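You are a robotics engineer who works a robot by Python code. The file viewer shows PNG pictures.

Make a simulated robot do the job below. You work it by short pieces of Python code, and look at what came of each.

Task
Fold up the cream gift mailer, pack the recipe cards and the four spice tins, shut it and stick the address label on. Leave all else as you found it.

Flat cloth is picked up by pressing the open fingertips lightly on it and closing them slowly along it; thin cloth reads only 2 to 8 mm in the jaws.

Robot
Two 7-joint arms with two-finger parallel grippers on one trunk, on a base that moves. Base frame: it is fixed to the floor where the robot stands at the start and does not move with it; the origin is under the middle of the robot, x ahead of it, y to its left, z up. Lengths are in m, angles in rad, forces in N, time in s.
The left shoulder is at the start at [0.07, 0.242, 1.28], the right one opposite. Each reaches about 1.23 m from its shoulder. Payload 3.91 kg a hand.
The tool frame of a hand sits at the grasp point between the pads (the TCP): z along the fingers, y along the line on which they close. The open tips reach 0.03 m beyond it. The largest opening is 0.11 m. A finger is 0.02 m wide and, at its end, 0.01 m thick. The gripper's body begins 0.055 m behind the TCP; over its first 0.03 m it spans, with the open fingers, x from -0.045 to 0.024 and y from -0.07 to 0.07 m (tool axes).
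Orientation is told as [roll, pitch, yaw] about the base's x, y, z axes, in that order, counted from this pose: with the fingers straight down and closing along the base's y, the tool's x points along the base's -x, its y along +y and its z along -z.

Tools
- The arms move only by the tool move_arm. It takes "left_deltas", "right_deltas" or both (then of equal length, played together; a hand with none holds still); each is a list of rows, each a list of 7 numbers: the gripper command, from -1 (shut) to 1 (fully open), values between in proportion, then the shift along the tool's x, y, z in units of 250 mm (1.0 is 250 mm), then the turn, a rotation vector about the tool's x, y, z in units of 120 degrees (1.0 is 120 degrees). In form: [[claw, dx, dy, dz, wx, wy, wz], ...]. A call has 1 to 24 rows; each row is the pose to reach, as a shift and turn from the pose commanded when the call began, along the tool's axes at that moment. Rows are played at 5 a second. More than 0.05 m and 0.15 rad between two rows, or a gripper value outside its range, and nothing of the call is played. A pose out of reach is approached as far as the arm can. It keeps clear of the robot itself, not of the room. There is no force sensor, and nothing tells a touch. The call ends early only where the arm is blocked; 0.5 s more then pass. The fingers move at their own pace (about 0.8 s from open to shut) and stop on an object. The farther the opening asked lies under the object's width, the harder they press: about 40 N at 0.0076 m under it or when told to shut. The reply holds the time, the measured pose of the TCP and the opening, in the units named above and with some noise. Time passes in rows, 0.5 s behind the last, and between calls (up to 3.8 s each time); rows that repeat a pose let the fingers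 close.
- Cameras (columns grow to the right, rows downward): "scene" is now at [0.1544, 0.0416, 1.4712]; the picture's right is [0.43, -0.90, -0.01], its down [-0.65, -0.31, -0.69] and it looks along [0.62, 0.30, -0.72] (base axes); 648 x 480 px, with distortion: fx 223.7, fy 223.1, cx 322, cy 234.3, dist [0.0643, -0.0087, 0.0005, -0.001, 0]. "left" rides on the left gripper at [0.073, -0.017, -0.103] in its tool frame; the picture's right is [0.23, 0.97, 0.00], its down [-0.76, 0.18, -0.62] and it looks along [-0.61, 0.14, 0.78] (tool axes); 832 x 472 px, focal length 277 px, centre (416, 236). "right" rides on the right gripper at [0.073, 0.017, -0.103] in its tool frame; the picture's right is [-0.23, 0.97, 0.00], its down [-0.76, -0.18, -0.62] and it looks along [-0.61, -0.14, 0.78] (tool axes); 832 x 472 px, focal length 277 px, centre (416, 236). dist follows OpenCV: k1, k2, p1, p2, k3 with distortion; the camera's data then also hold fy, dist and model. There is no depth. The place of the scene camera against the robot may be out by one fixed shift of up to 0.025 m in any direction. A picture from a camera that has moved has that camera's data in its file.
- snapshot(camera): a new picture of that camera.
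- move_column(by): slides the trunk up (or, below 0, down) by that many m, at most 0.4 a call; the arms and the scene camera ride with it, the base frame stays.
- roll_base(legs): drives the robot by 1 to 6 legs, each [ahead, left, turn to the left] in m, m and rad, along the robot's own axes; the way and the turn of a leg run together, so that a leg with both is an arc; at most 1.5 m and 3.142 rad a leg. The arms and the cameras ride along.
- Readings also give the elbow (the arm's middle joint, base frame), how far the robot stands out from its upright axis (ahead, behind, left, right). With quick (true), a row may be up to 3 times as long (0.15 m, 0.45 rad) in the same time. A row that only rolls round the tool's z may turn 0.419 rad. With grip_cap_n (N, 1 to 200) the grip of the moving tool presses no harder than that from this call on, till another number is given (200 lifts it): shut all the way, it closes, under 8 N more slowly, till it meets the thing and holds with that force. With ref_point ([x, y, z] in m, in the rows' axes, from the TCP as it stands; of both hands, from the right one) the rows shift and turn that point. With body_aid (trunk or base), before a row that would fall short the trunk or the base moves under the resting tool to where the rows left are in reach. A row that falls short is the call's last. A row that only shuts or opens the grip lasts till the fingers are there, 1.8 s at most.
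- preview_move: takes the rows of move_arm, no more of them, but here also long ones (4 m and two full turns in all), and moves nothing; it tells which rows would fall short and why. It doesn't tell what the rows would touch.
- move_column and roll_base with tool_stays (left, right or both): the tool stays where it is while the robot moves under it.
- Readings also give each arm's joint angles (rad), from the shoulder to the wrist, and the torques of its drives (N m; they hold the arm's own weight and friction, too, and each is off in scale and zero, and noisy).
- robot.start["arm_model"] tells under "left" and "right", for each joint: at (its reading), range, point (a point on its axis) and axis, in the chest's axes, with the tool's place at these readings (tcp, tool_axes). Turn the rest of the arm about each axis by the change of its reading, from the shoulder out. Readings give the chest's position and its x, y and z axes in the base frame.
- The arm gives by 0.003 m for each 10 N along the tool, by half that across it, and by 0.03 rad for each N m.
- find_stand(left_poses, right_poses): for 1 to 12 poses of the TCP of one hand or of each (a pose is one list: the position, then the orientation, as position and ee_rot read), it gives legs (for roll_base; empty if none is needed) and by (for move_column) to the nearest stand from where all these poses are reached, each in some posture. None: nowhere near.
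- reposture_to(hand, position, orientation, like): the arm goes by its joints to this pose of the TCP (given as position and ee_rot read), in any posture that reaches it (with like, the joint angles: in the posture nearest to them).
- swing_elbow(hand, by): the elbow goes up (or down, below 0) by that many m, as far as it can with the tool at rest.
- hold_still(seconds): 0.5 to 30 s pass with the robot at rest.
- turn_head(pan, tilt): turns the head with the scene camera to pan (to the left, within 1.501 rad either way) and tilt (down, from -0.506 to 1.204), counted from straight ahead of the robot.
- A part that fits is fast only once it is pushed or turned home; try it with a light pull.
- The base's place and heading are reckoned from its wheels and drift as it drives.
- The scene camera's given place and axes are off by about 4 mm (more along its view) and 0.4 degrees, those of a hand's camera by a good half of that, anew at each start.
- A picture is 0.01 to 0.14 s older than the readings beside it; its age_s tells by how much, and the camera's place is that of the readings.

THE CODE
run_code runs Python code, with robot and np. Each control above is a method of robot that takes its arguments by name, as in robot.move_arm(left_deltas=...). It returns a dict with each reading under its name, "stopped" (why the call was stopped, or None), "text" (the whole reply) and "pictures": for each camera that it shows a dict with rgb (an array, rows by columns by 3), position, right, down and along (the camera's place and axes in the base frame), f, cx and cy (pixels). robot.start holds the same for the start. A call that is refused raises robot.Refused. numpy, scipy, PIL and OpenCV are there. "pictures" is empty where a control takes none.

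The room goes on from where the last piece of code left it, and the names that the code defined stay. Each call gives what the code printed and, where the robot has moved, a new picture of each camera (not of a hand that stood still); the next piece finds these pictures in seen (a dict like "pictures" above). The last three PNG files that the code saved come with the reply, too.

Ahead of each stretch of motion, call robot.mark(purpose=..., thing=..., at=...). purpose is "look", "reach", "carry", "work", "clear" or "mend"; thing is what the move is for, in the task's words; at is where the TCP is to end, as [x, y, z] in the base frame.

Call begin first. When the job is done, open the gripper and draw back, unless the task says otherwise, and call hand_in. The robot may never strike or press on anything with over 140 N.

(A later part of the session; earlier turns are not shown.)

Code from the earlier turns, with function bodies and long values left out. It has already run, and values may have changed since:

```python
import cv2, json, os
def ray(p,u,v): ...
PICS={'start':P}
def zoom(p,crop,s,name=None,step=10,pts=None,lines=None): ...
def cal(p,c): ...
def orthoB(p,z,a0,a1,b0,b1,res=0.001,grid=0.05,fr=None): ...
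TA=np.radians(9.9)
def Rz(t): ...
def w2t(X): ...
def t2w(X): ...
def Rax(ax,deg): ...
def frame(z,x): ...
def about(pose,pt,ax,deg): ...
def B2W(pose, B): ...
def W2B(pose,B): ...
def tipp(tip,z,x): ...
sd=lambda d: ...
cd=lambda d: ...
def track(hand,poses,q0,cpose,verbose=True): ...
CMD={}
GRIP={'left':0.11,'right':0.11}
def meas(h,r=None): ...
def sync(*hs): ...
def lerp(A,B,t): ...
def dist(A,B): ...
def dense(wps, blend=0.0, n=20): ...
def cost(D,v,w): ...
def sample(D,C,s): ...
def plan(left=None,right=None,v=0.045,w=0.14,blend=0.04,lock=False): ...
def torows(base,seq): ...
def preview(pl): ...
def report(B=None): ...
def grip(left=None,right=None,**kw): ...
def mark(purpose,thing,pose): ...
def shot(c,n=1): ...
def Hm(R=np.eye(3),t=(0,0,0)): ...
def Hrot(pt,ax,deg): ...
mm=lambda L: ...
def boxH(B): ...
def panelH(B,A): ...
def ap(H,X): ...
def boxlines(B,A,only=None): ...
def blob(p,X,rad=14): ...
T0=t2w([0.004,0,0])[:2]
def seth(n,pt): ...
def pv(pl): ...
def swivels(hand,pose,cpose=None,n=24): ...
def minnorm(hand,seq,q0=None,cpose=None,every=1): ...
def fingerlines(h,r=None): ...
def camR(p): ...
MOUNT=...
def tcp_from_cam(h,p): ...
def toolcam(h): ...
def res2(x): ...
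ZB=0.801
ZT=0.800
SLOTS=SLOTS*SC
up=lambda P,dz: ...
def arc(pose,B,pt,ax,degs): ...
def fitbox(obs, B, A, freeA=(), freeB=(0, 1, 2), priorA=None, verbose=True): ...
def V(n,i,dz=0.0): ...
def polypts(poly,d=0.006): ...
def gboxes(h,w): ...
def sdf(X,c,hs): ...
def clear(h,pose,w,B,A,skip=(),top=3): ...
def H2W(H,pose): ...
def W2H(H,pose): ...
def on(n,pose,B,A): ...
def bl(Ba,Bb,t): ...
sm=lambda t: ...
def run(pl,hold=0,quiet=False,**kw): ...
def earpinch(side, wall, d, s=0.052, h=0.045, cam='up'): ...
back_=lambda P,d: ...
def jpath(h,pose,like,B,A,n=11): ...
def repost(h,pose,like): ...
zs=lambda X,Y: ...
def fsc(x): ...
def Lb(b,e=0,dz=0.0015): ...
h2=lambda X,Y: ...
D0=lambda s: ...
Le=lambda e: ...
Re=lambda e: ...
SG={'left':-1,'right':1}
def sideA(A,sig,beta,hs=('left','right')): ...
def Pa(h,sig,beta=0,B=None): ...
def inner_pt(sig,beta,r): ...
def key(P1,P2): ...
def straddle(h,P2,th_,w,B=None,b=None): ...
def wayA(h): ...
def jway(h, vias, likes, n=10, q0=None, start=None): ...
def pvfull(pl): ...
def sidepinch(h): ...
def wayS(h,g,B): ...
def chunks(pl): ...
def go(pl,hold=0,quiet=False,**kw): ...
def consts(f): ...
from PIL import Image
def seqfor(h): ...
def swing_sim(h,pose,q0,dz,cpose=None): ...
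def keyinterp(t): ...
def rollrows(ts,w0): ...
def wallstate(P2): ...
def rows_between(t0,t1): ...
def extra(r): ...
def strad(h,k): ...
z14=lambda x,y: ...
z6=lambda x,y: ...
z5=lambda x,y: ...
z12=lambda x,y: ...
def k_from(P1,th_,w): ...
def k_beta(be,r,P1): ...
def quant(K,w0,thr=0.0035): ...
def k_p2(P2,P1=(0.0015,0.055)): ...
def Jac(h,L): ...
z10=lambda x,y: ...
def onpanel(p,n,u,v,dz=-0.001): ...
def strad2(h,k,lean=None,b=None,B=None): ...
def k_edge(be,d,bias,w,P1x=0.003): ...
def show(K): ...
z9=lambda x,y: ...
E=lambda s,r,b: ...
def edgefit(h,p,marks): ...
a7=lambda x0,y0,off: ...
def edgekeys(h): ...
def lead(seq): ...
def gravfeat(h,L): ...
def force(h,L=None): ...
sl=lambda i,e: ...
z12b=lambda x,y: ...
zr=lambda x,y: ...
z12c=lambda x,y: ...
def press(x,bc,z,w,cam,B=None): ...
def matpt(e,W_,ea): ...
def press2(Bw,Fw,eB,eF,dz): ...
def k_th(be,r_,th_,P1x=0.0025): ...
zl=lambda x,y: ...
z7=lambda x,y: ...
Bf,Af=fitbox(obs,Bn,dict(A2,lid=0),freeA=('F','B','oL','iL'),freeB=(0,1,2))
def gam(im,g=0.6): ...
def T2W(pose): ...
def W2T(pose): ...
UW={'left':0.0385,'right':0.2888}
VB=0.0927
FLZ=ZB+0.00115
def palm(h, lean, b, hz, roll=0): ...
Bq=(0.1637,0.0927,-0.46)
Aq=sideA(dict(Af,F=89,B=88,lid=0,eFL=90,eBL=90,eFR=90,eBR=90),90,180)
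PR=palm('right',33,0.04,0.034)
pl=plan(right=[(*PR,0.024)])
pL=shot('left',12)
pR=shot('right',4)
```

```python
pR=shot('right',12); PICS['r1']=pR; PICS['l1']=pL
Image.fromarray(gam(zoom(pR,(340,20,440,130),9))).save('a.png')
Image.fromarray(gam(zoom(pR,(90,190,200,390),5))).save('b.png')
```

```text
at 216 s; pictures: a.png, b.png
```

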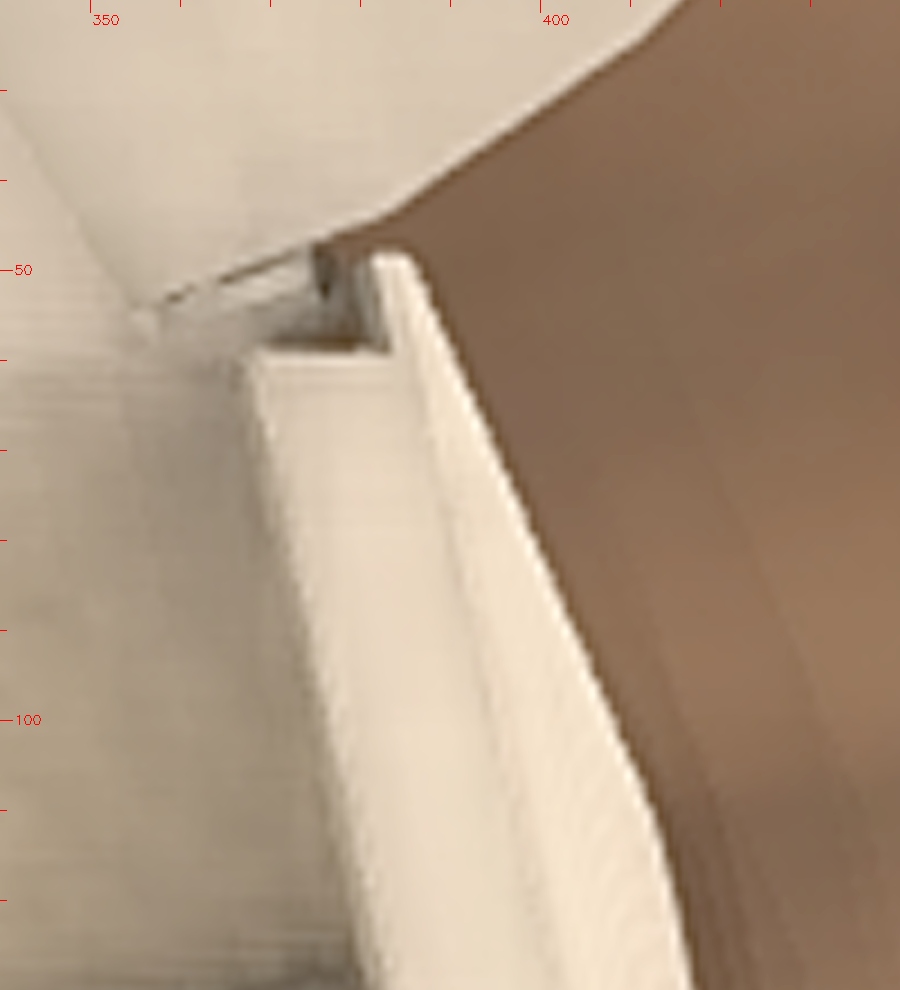

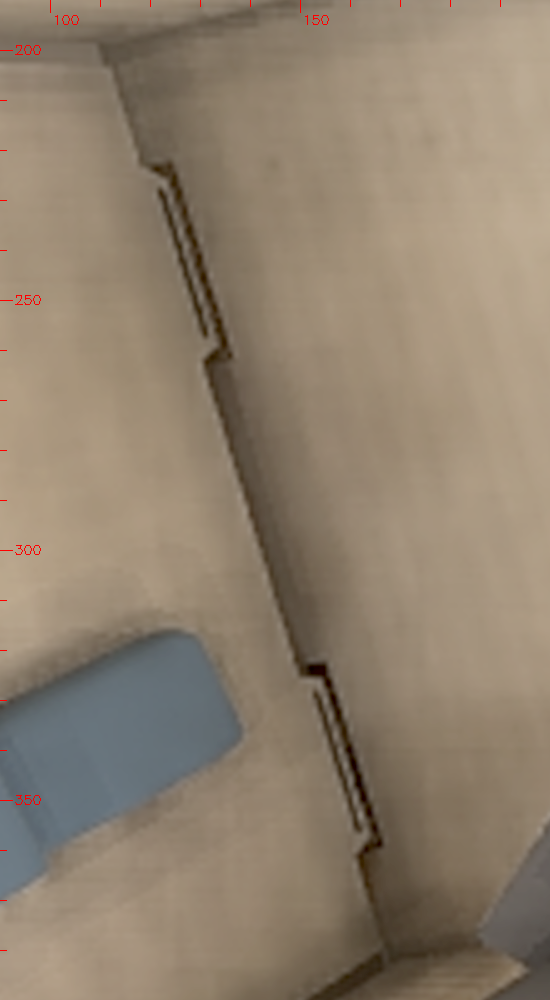

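```python
PR=palm('right',33,0.04,0.008)
mark('work','right inner wall of the mailer',PR)
r=go({'right':[(*palm('right',33,0.04,z),0.0) for z in(0.024,0.016,0.011,0.008)]})
pL=shot('left',12); pR=shot('right',12)
Image.fromarray(gam(zoom(pL,(680,130,832,320),5))).save('z.png')
Image.fromarray(gam(zoom(pR,(330,0,450,110),8))).save('a.png')
print(force('left'),force('right'), w2t(tcp_from_cam('right',pR)[0])-w2t(CMD['right'][0]))
print(r['text'])
```

```text
left tcp(table) [0.0398 0.0701 0.8546] err mm [1.3 0.6 1.6] deg [ 0.2 -0.4  0.2] grip 0.0095 q [ 1.33  0.6  -1.92  1.93 -2.11  1.21  1.48] tau [42.58, 4.97, 21.25, 10.74, 0.79, 0.73, -0.61] elbow [-0.41 -0.06  1.24]
right tcp(table) [0.2875 0.1134 0.8553] err mm [-1.3 -3.  14.8] deg [-2.1  0.3  0.6] grip 0.01 q [ 1.07  0.84 -1.66  2.   -2.65  1.17  1.44] tau [15.86, 9.2, 0.96, -1.28, 1.1, 0.22, 0.11] elbow [ 0.73 -0.17  1.17]
clock 216.6 chest z 1.3592
[ 2.9  2.2 -0.9] [ 2.  -3.6 35.3] [-0.0011 -0.002   0.0163]
clock: 216.6
left_position: [0.6531, 0.0056, 0.8546]
left_ee_rot: [-0.019, 0.143, -1.406]
left_grip_width: 0.0095
left_joint angles: [1.333, 0.6, -1.916, 1.929, -2.107, 1.206, 1.48]
left_joint torques: [42.58, 4.97, 21.25, 10.74, 0.79, 0.73, -0.61]
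left_elbow: [0.2355, -0.2033, 1.2389]
right_position: [0.8897, 0.0908, 0.8553]
right_ee_rot: [-0.007, 0.54, -1.392]
right_grip_width: 0.01
right_joint angles: [1.07, 0.843, -1.665, 2.005, -2.648, 1.166, 1.435]
right_joint torques: [15.86, 9.2, 0.96, -1.28, 1.1, 0.22, 0.11]
right_elbow: [1.3762, -0.1126, 1.1724]
right joints allow a turn about the tool's z of: [2.094, -5.061]
trunk travel left (down, up): [-0.806, 0.134]
robot x, y, heading: [0.8361, -0.6241, 1.744]
stands out: [0.735, 0.27, 0.608, 0.704]
chest position: [0.8349, -0.6146, 1.3592]
chest axes: [[-0.1748, 0.9846, -0.0066], [-0.9846, -0.1748, 0.0004], [-0.0007, 0.0065, 1.0]]
head pan, tilt: [0.0, 0.721]
at 217 s; pictures: scene, right, z.png, a.png
```

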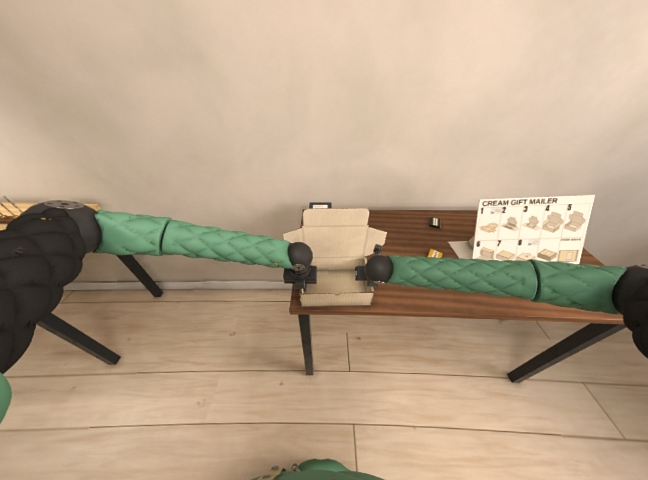

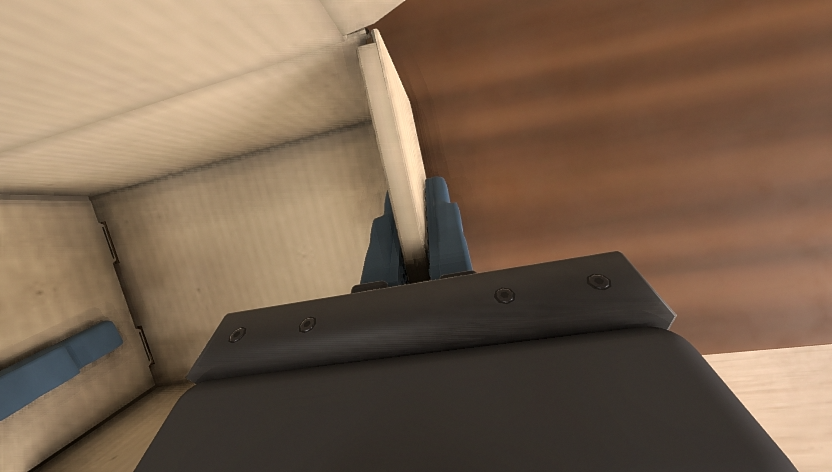

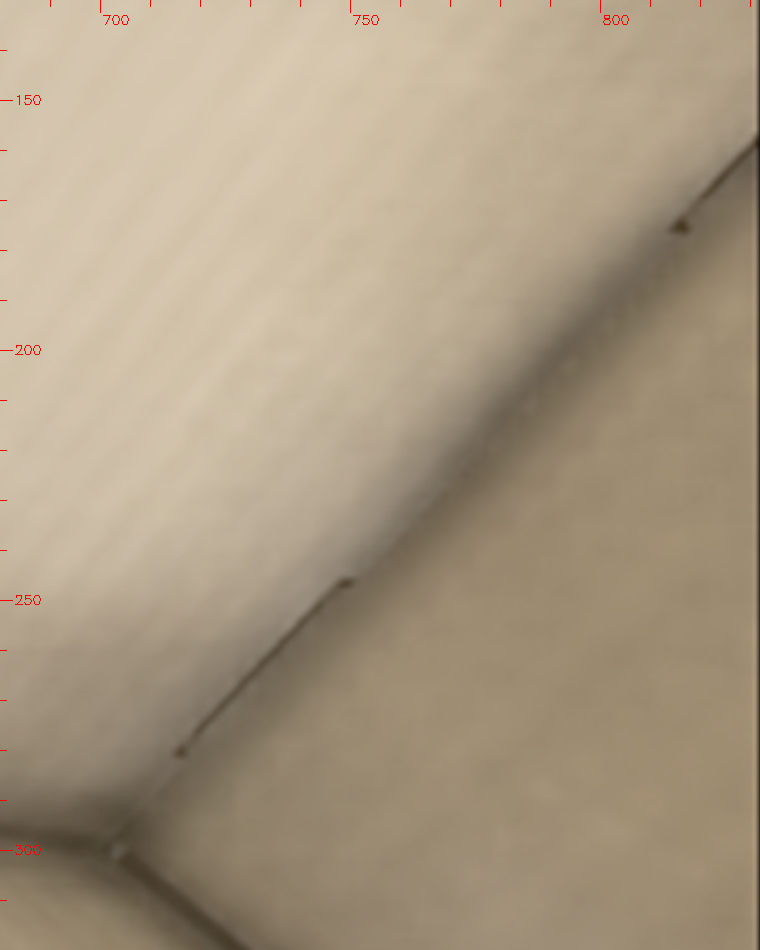

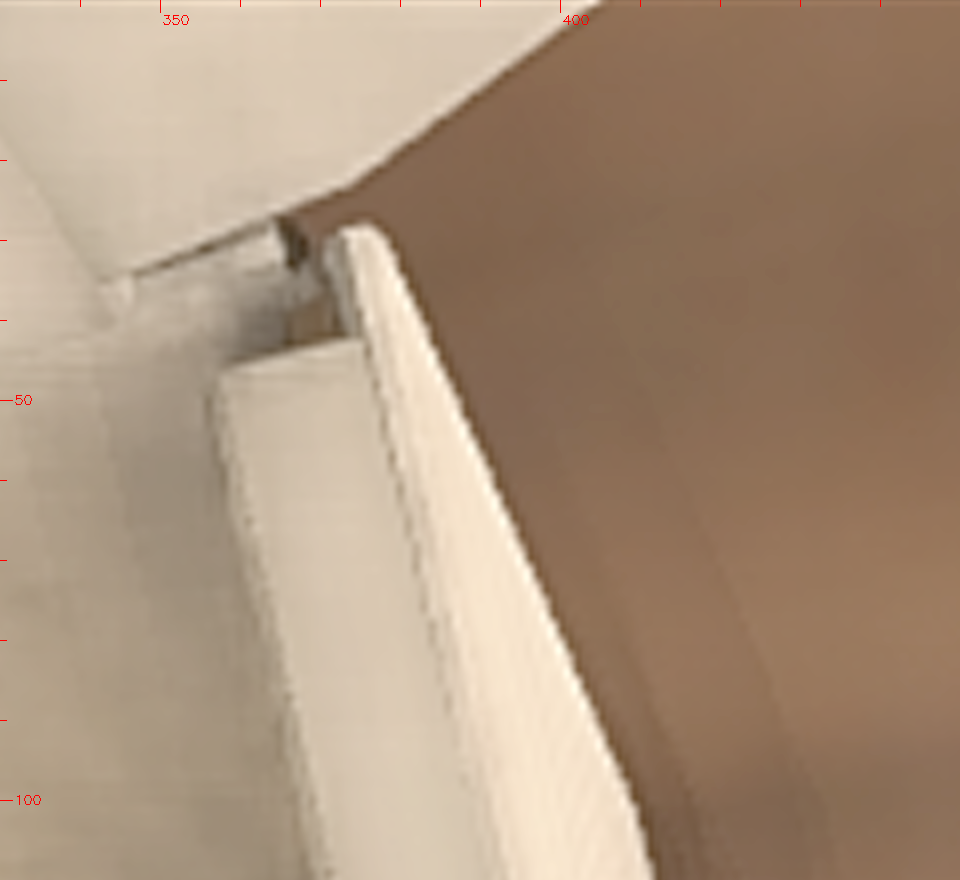

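```python
r=grip(right=0.0,grip_cap_n=35,quiet=True); print(r['right_grip_width'])
pL=shot('left',8); Image.fromarray(gam(zoom(pL,(680,130,832,320),5))).save('z.png')
PL=palm('left',33,0.04,0.008)
mark('work','left inner wall of the mailer',PL)
GRIP['left']=0.020
pl=plan(left=[(*palm('left',33,0.042,0.031),0.020)])
rows=[(*CMD['left'],0.020)]+pl['left'][:-1]+[(*palm('left',33,0.042,0.031),0.0)]*3
r=go({'left':rows},grip_cap_n=12)
print(force('left'),force('right'))
```

```text
0.0093
left tcp(table) [0.0385 0.1183 0.8677] err mm [-0.  -0.1  4.2] deg [ 0.1 -0.2  0.1] grip 0.0111 q [ 1.32  0.61 -1.95  1.97 -2.62  1.2   1.71] tau [43.85, 4.47, 23.51, 9.55, -0.7, 0.07, -0.39] elbow [-0.41 -0.07  1.23]
right tcp(table) [0.2882 0.1132 0.8544] err mm [-0.6 -3.1 13.9] deg [-2.6 -0.1  0.5] grip 0.0093 q [ 1.08  0.84 -1.68  2.   -2.64  1.17  1.43] tau [19.35, 8.96, 1.49, -1.63, 1.52, -0.61, -0.57] elbow [ 0.73 -0.17  1.17]
clock 219.5 chest z 1.3576
[-0.2 -3.5 -0.4] [ 1.8 -6.5 33.7]
at 220 s; pictures: scene, left, z.png
```

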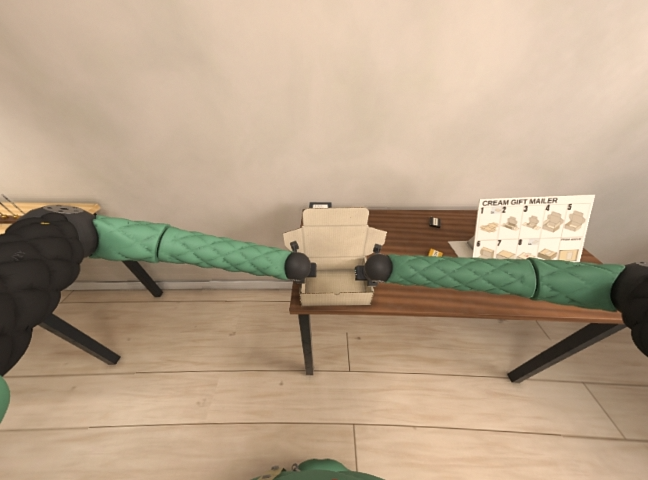

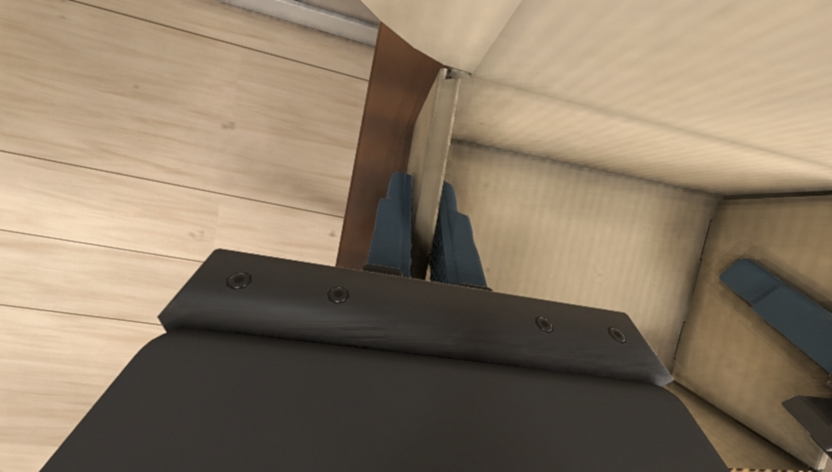

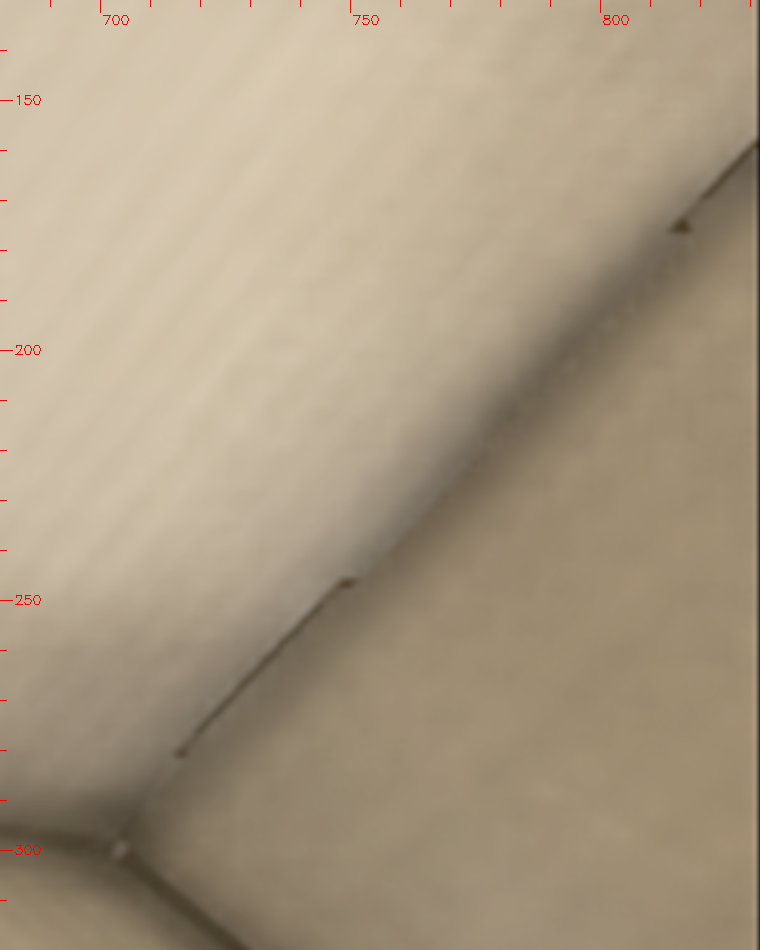

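```python
pR=shot('right',10); pL=shot('left',10)
Image.fromarray(np.hstack([gam(zoom(pR,(70,190,180,400),5)),gam(zoom(pL,(640,190,760,400),5))])).save('z.png')
```

```text
at 220 s; pictures: z.png
```

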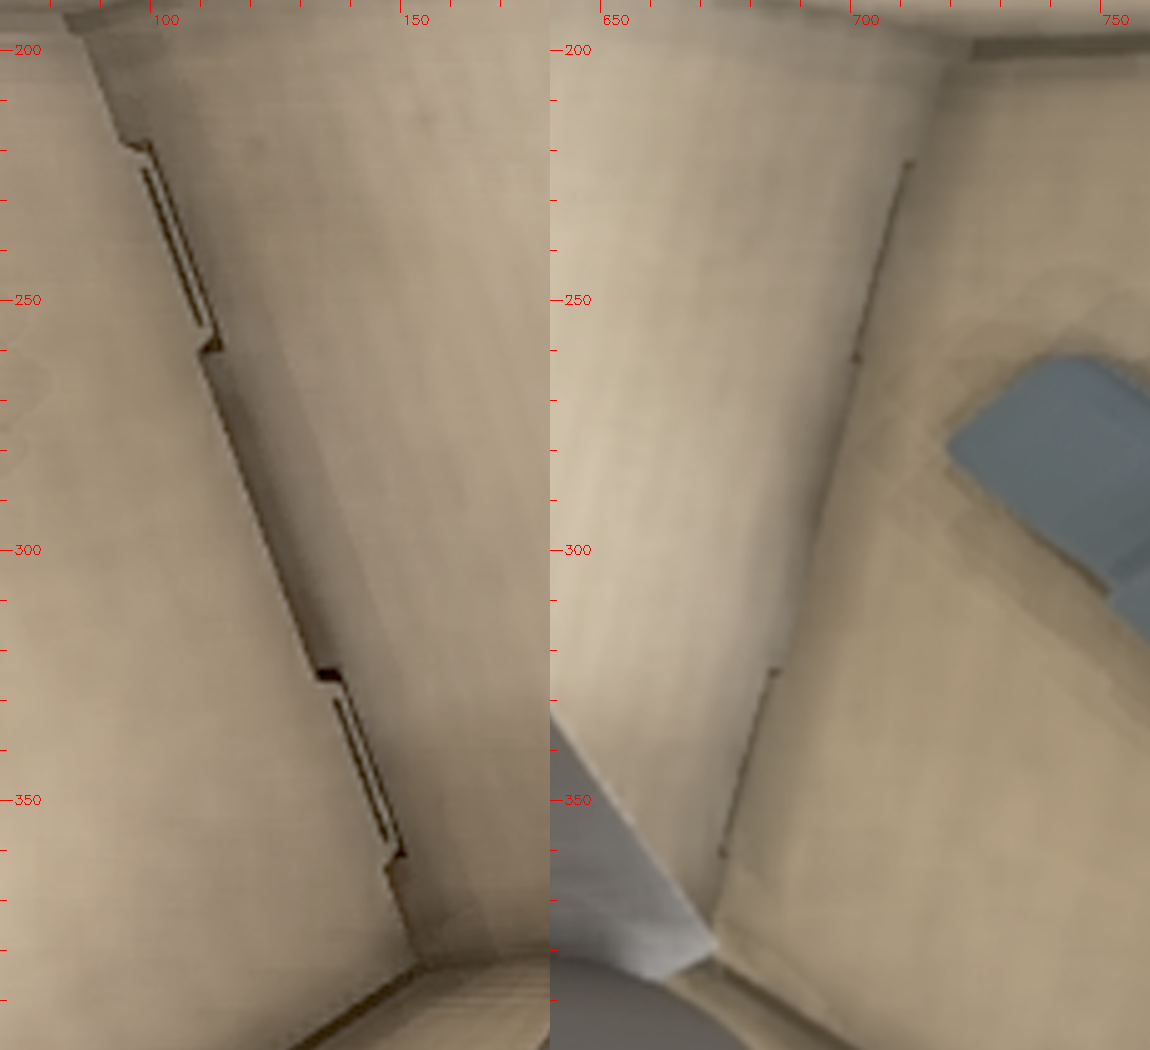

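```python
r=go({'left':[(*palm('left',33,0.042,z),0.0) for z in(0.021,0.013,0.008,0.005)]})
print(force('left'),force('right'))
r=grip(left=0.0,grip_cap_n=35,quiet=True); print(r['left_grip_width'])
pR=shot('right',10); pL=shot('left',10)
Image.fromarray(np.hstack([gam(zoom(pR,(70,190,180,400),5)),gam(zoom(pL,(650,190,770,400),5))])).save('z.png')
```

```text
left tcp(table) [0.039  0.1185 0.8524] err mm [ 0.5  0.1 14.9] deg [-2.3  0.1  1. ] grip 0.0099 q [ 1.3   0.6  -1.95  1.93 -2.58  1.19  1.7 ] tau [20.99, -1.78, -1.35, 6.9, 2.18, -1.44, -0.58] elbow [-0.41 -0.06  1.23]
right tcp(table) [0.2884 0.1132 0.854 ] err mm [-0.4 -3.2 13.5] deg [-2.6 -0.2  0.7] grip 0.0092 q [ 1.08  0.84 -1.68  1.99 -2.63  1.17  1.43] tau [19.3, 7.55, 2.18, 0.78, 1.25, -1.13, -0.27] elbow [ 0.73 -0.17  1.18]
clock 221.5 chest z 1.3613
[-7.8 -1.  43.6] [ 3.7 -4.  31.9]
0.0093
at 222 s; pictures: scene, left, z.png
```

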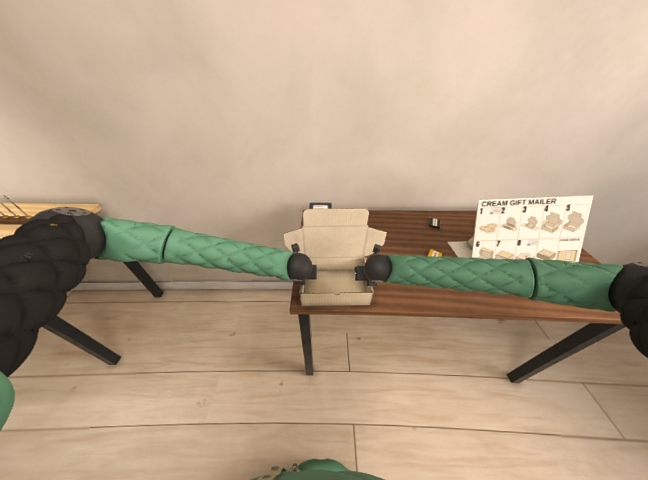

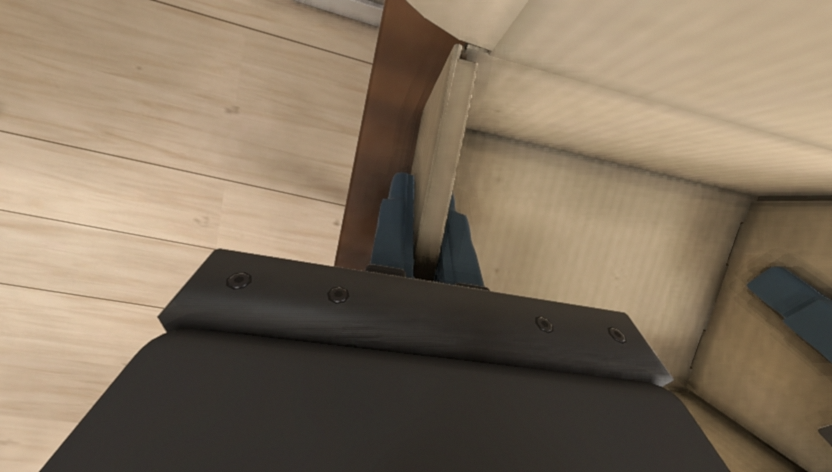

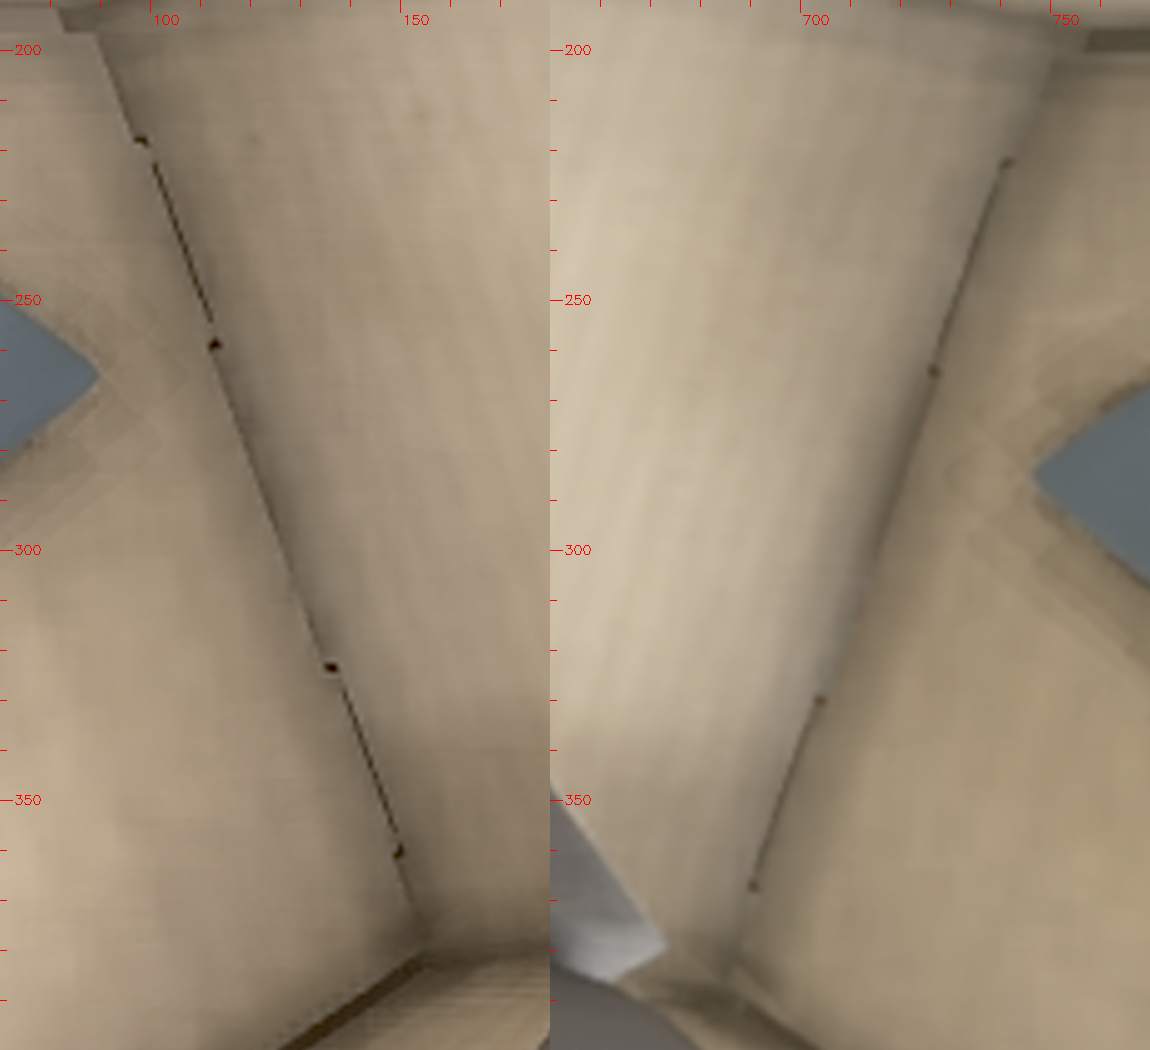

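```python
P={'left':palm('left',33,0.042,0.036),'right':palm('right',33,0.04,0.036)}
mark('clear','side walls of the mailer',P['right'])
bb={'left':0.042,'right':0.038}
r=go({h:[(*palm(h,33,bb[h],z),w) for z,w in((0.014,0.034),(0.020,0.034),(0.028,0.034),(0.036,0.034))] for h in P},grip_cap_n=200)
pR=shot('right',10); pL=shot('left',10)
Image.fromarray(np.hstack([gam(zoom(pR,(90,190,200,400),5)),gam(zoom(pL,(630,190,750,400),5))])).save('z.png')
```

```text
left tcp(table) [0.0375 0.1173 0.8702] err mm [-1.  -1.   1.7] deg [-0.1 -0.2 -0.1] grip 0.0341 q [ 1.32  0.62 -1.95  1.98 -2.62  1.21  1.72] tau [42.97, 3.46, 22.95, 10.12, -0.32, 0.18, -0.19] elbow [-0.41 -0.07  1.23]
right tcp(table) [0.2879 0.1124 0.866 ] err mm [-0.9 -2.  -2.5] deg [ 0.1 -0.2  0. ] grip 0.0344 q [ 1.09  0.85 -1.67  2.04 -2.69  1.2   1.47] tau [34.46, 8.12, 15.93, 8.39, -0.63, 0.05, -0.27] elbow [ 0.73 -0.17  1.18]
clock 224.0 chest z 1.3582
at 224 s; pictures: scene, right, left, z.png
```

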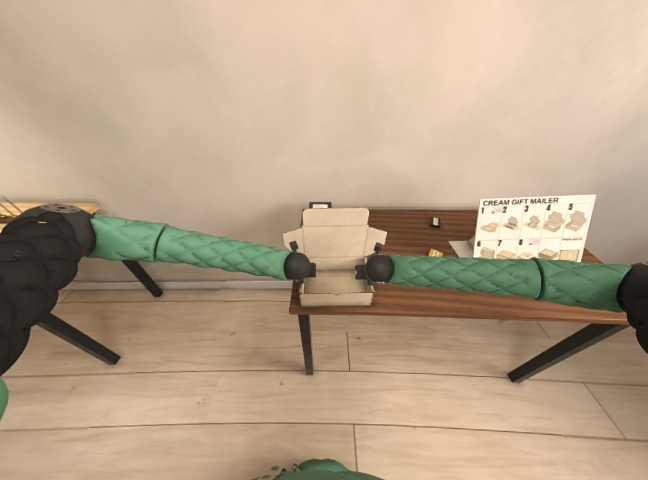

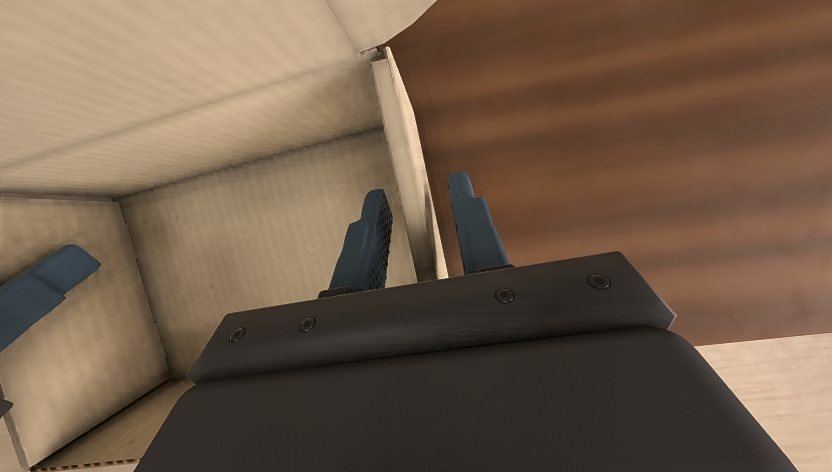

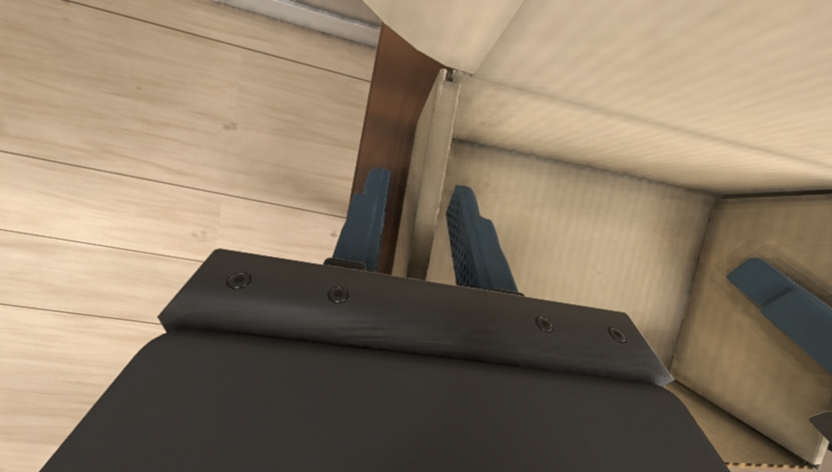

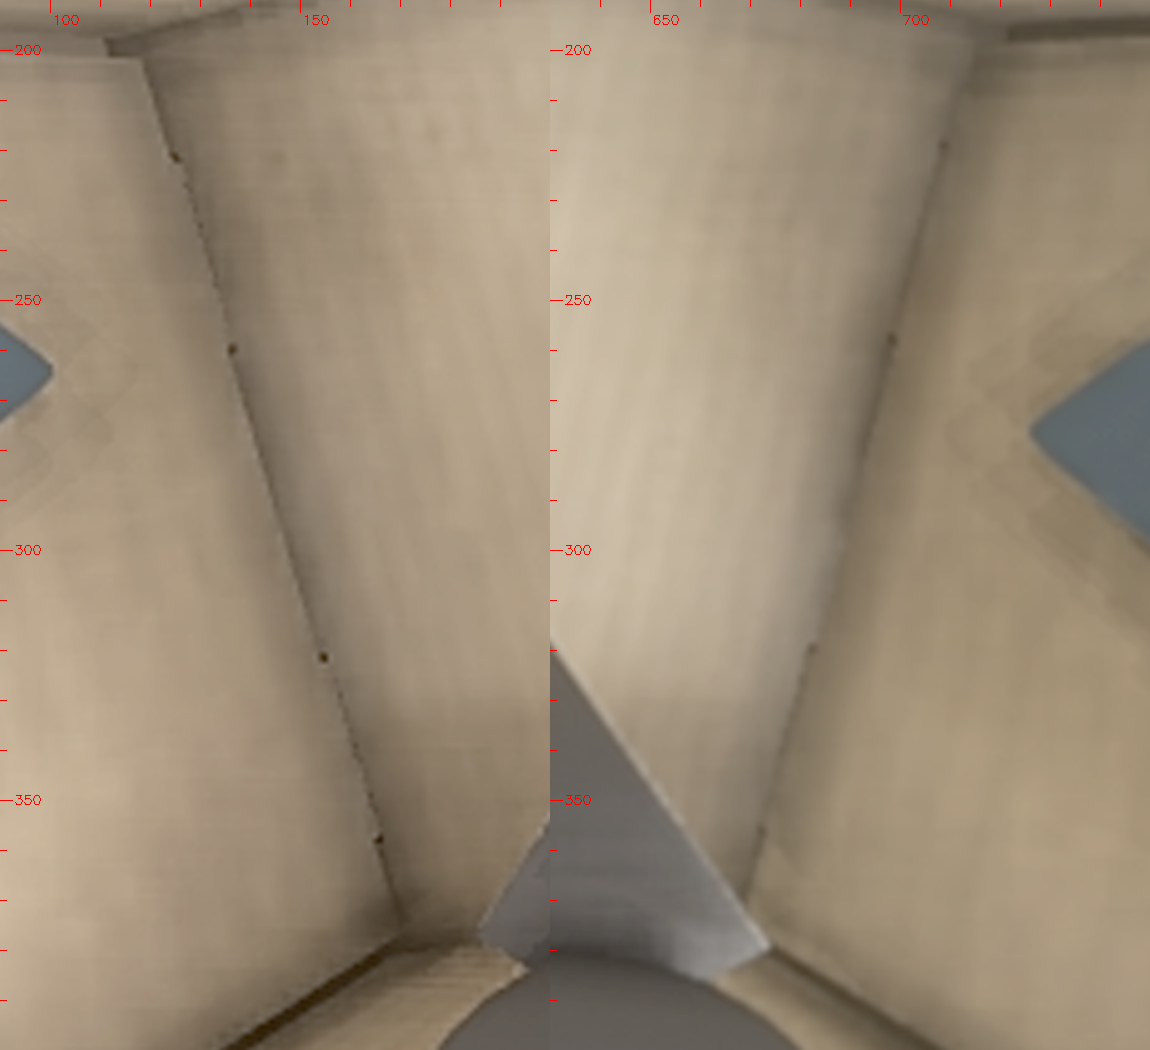

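```python
PICS['lockL']=pL; PICS['lockR']=pR
pS=shot('scene',12); PICS['lockS']=pS
print({k:(type(v), list(v.keys()) if isinstance(v,dict) else len(v)) for k,v in PICS.items()})
Image.fromarray(zoom(pS,(400,180,648,330),5)).save('a.png')
Bq=(0.1637,0.0927,-0.46)
Image.fromarray(np.vstack([zoom(pR,(0,0,832,472),1.5,lines=boxlines(Bq,Aq)),zoom(pL,(0,0,832,472),1.5,lines=boxlines(Bq,Aq))])).save('b.png')
Image.fromarray(zoom(pS,(270,190,400,320),7,lines=boxlines(Bq,Aq))).save('c.png')
```

```text
{'start': (<class 'dict'>, ['scene', 'right', 'left']), 'mid': (<class 'dict'>, ['scene', 'right', 'left']), 'front': (<class 'dict'>, ['scene', 'right', 'left']), 's2': (<class 'dict'>, ['scene', 'right', 'left']), 'pre': (<class 'dict'>, ['right']), 'baseL': (<class 'dict'>, ['position', 'right', 'down', 'along', 'f', 'cx', 'cy', 'age_s', 'rgb']), 'baseR': (<class 'dict'>, ['position', 'right', 'down', 'along', 'f', 'cx', 'cy', 'age_s', 'rgb']), 'r1': (<class 'dict'>, ['position', 'right', 'down', 'along', 'f', 'cx', 'cy', 'age_s', 'rgb']), 'l1': (<class 'dict'>, ['position', 'right', 'down', 'along', 'f', 'cx', 'cy', 'age_s', 'rgb']), 'lockL': (<class 'dict'>, ['position', 'right', 'down', 'along', 'f', 'cx', 'cy', 'age_s', 'rgb']), 'lockR': (<class 'dict'>, ['position', 'right', 'down', 'along', 'f', 'cx', 'cy', 'age_s', 'rgb']), 'lockS': (<class 'dict'>, ['position', 'right', 'down', 'along', 'f', 'cx', 'cy', 'fy', 'dist', 'model', 'age_s', 'rgb'])}
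at 224 s; pictures: a.png, b.png, c.png
```

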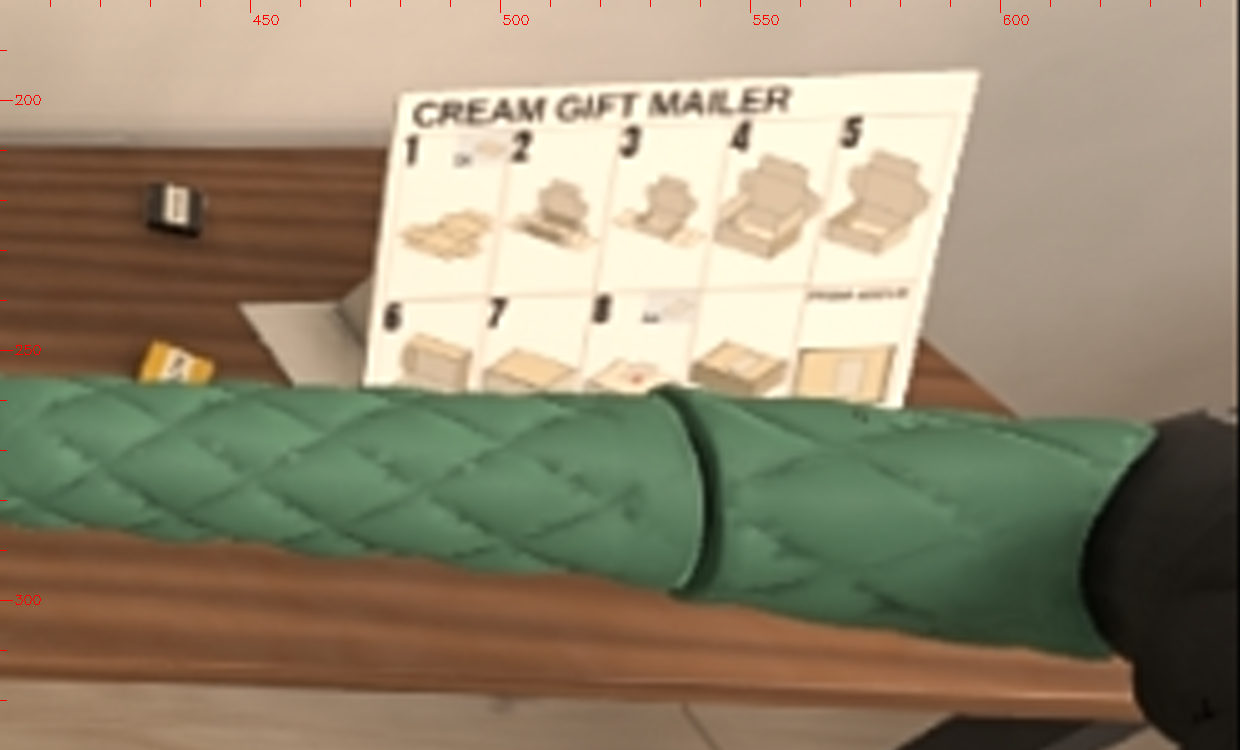

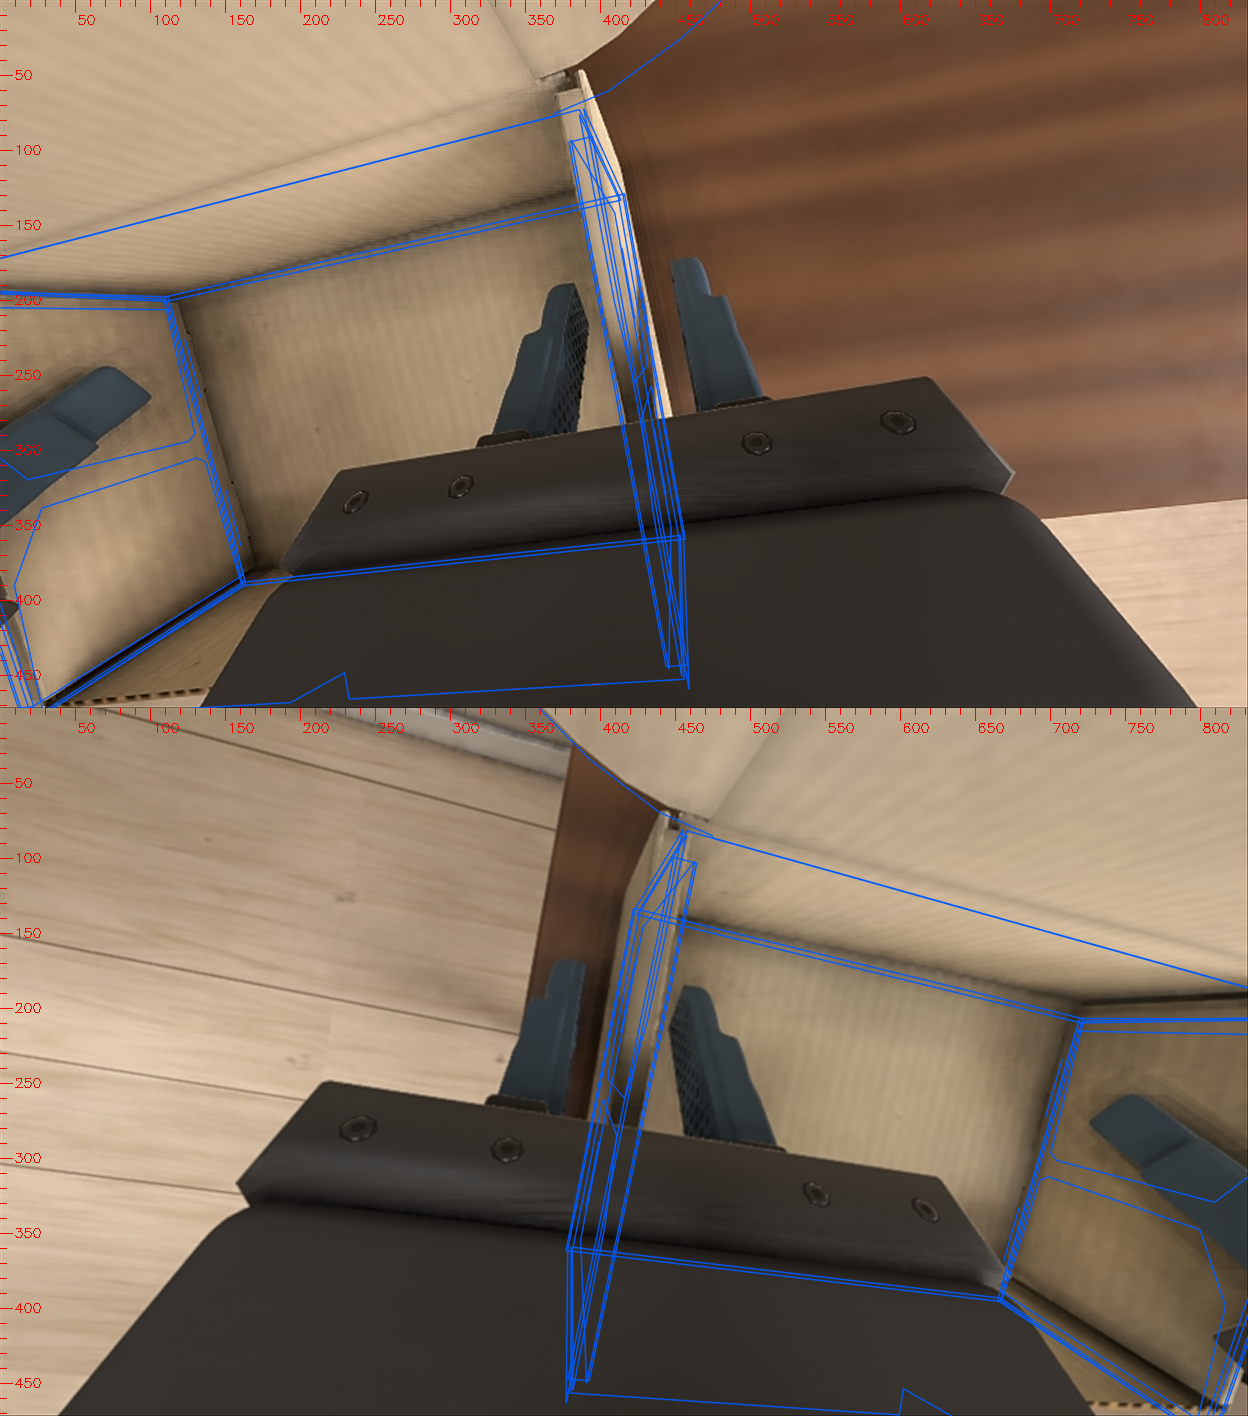

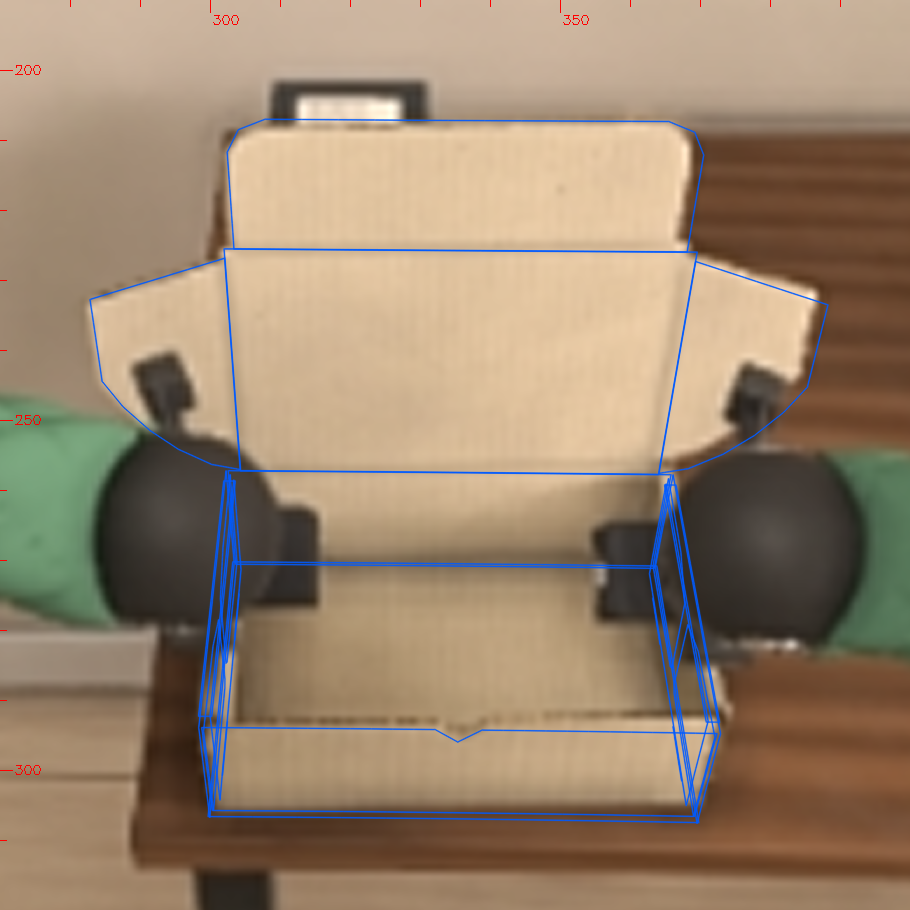

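```python
print(SLOTS)
iL=[i for i,s in enumerate(SLOTS) if s[0]<0]; iR=[i for i,s in enumerate(SLOTS) if s[0]>0]
def slotobs(p,side,uvs):
    s=-1 if side=='L' else 1
    return [(p,'base',np.array([s*0.1192,b,0.0011]),*uv) for b,uv in zip((0.0595,0.0265,-0.0265,-0.0595),uvs)]
obs=slotobs(pR,'L',[(124.9,221.5),(136.3,259.8),(154.5,321.3),(165.5,357.7)])+slotobs(pL,'R',[(708.7,219),(698.2,257.8),(682.2,319.7),(672,356)])
Bq,_=fitbox(obs,Bq,Aq)
ims=[]
for k in('start','mid','front','s2'):
    ims.append(cv2.resize(PICS[k]['scene']['rgb'],None,fx=1.25,fy=1.25,interpolation=cv2.INTER_CUBIC)); print(k,w2t(np.array(PICS[k]['scene']['position'])))
Image.fromarray(np.vstack([np.hstack(ims[:2]),np.hstack(ims[2:])])).save('a.png')
```

```text
[[-0.1213 -0.0431  0.    ]
 [-0.1213  0.0431  0.    ]
 [ 0.1213 -0.0431  0.    ]
 [ 0.1213  0.0431  0.    ]]
B [0.1652 0.1004 1.5008 0.     0.     0.    ] A {'F': 89.0, 'B': 88.0, 'eFR': 90.0, 'eFL': 90.0, 'eBR': 90.0, 'eBL': 90.0, 'lid': 0.0, 'oL': 90.0, 'sL': 90.0, 'iL': 90.0, 'oR': 90.0, 'sR': 90.0, 'iR': 90.0} res [-1.9 -0.7 -1.5  0.4 -1.2  0.4 -1.   1.3  0.9  0.3  1.2  0.8  1.4  0.1  2.   0.7]
start [-0.4453  0.1913  1.4712]
mid [-0.2814 -0.2595  1.4791]
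front [ 0.3343 -0.4479  1.4792]
s2 [ 0.11   -0.4124  1.4791]
at 224 s; pictures: a.png
```

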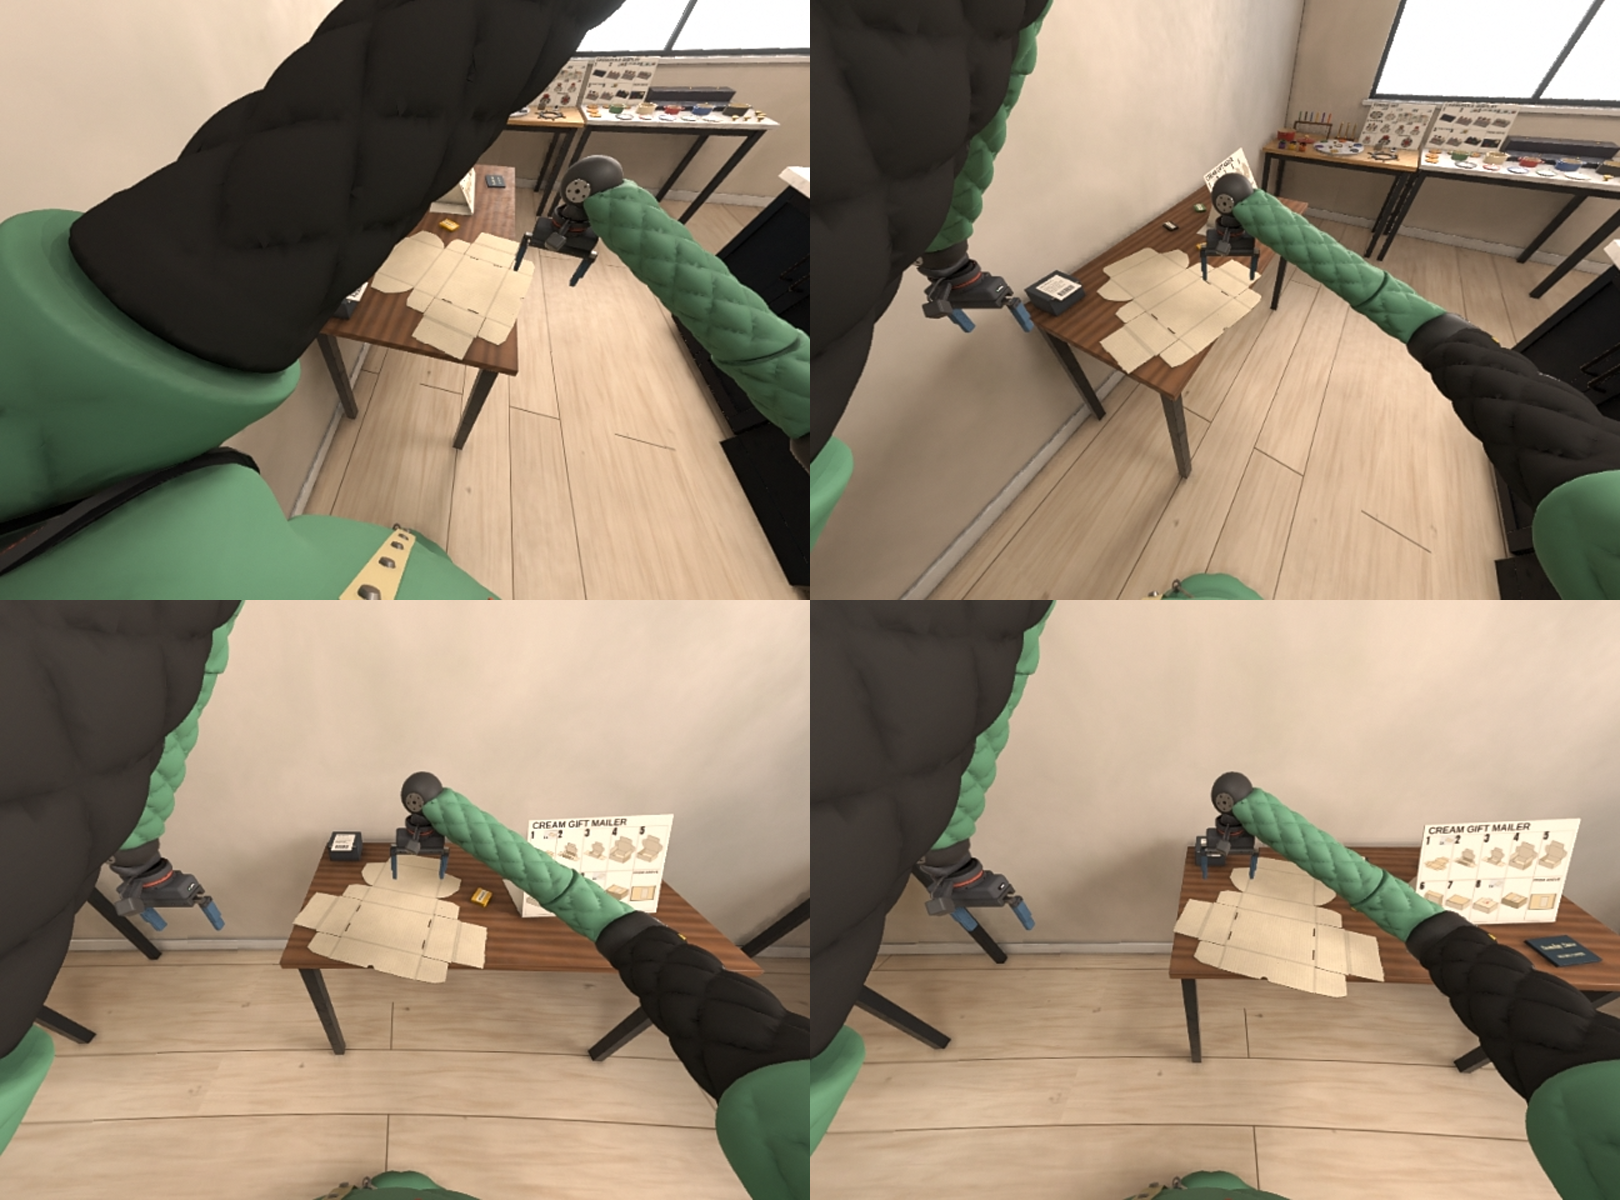

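```python
pm=cal(PICS['mid']['scene'],'scene') if 'cal' in globals() else PICS['mid']['scene']
p2=cal(PICS['s2']['scene'],'scene')
Image.fromarray(zoom(pm,(270,110,370,200),10)).save('a.png')
Image.fromarray(zoom(p2,(470,165,648,310),7)).save('b.png')
fr=(T0[0],T0[1],TA)
Image.fromarray(orthoB(p2,ZT+0.006,0.95,1.3,-0.03,0.25,res=0.0004,grid=0.05,fr=fr)).save('c.png')
```

```text
at 224 s; pictures: a.png, b.png, c.png
```

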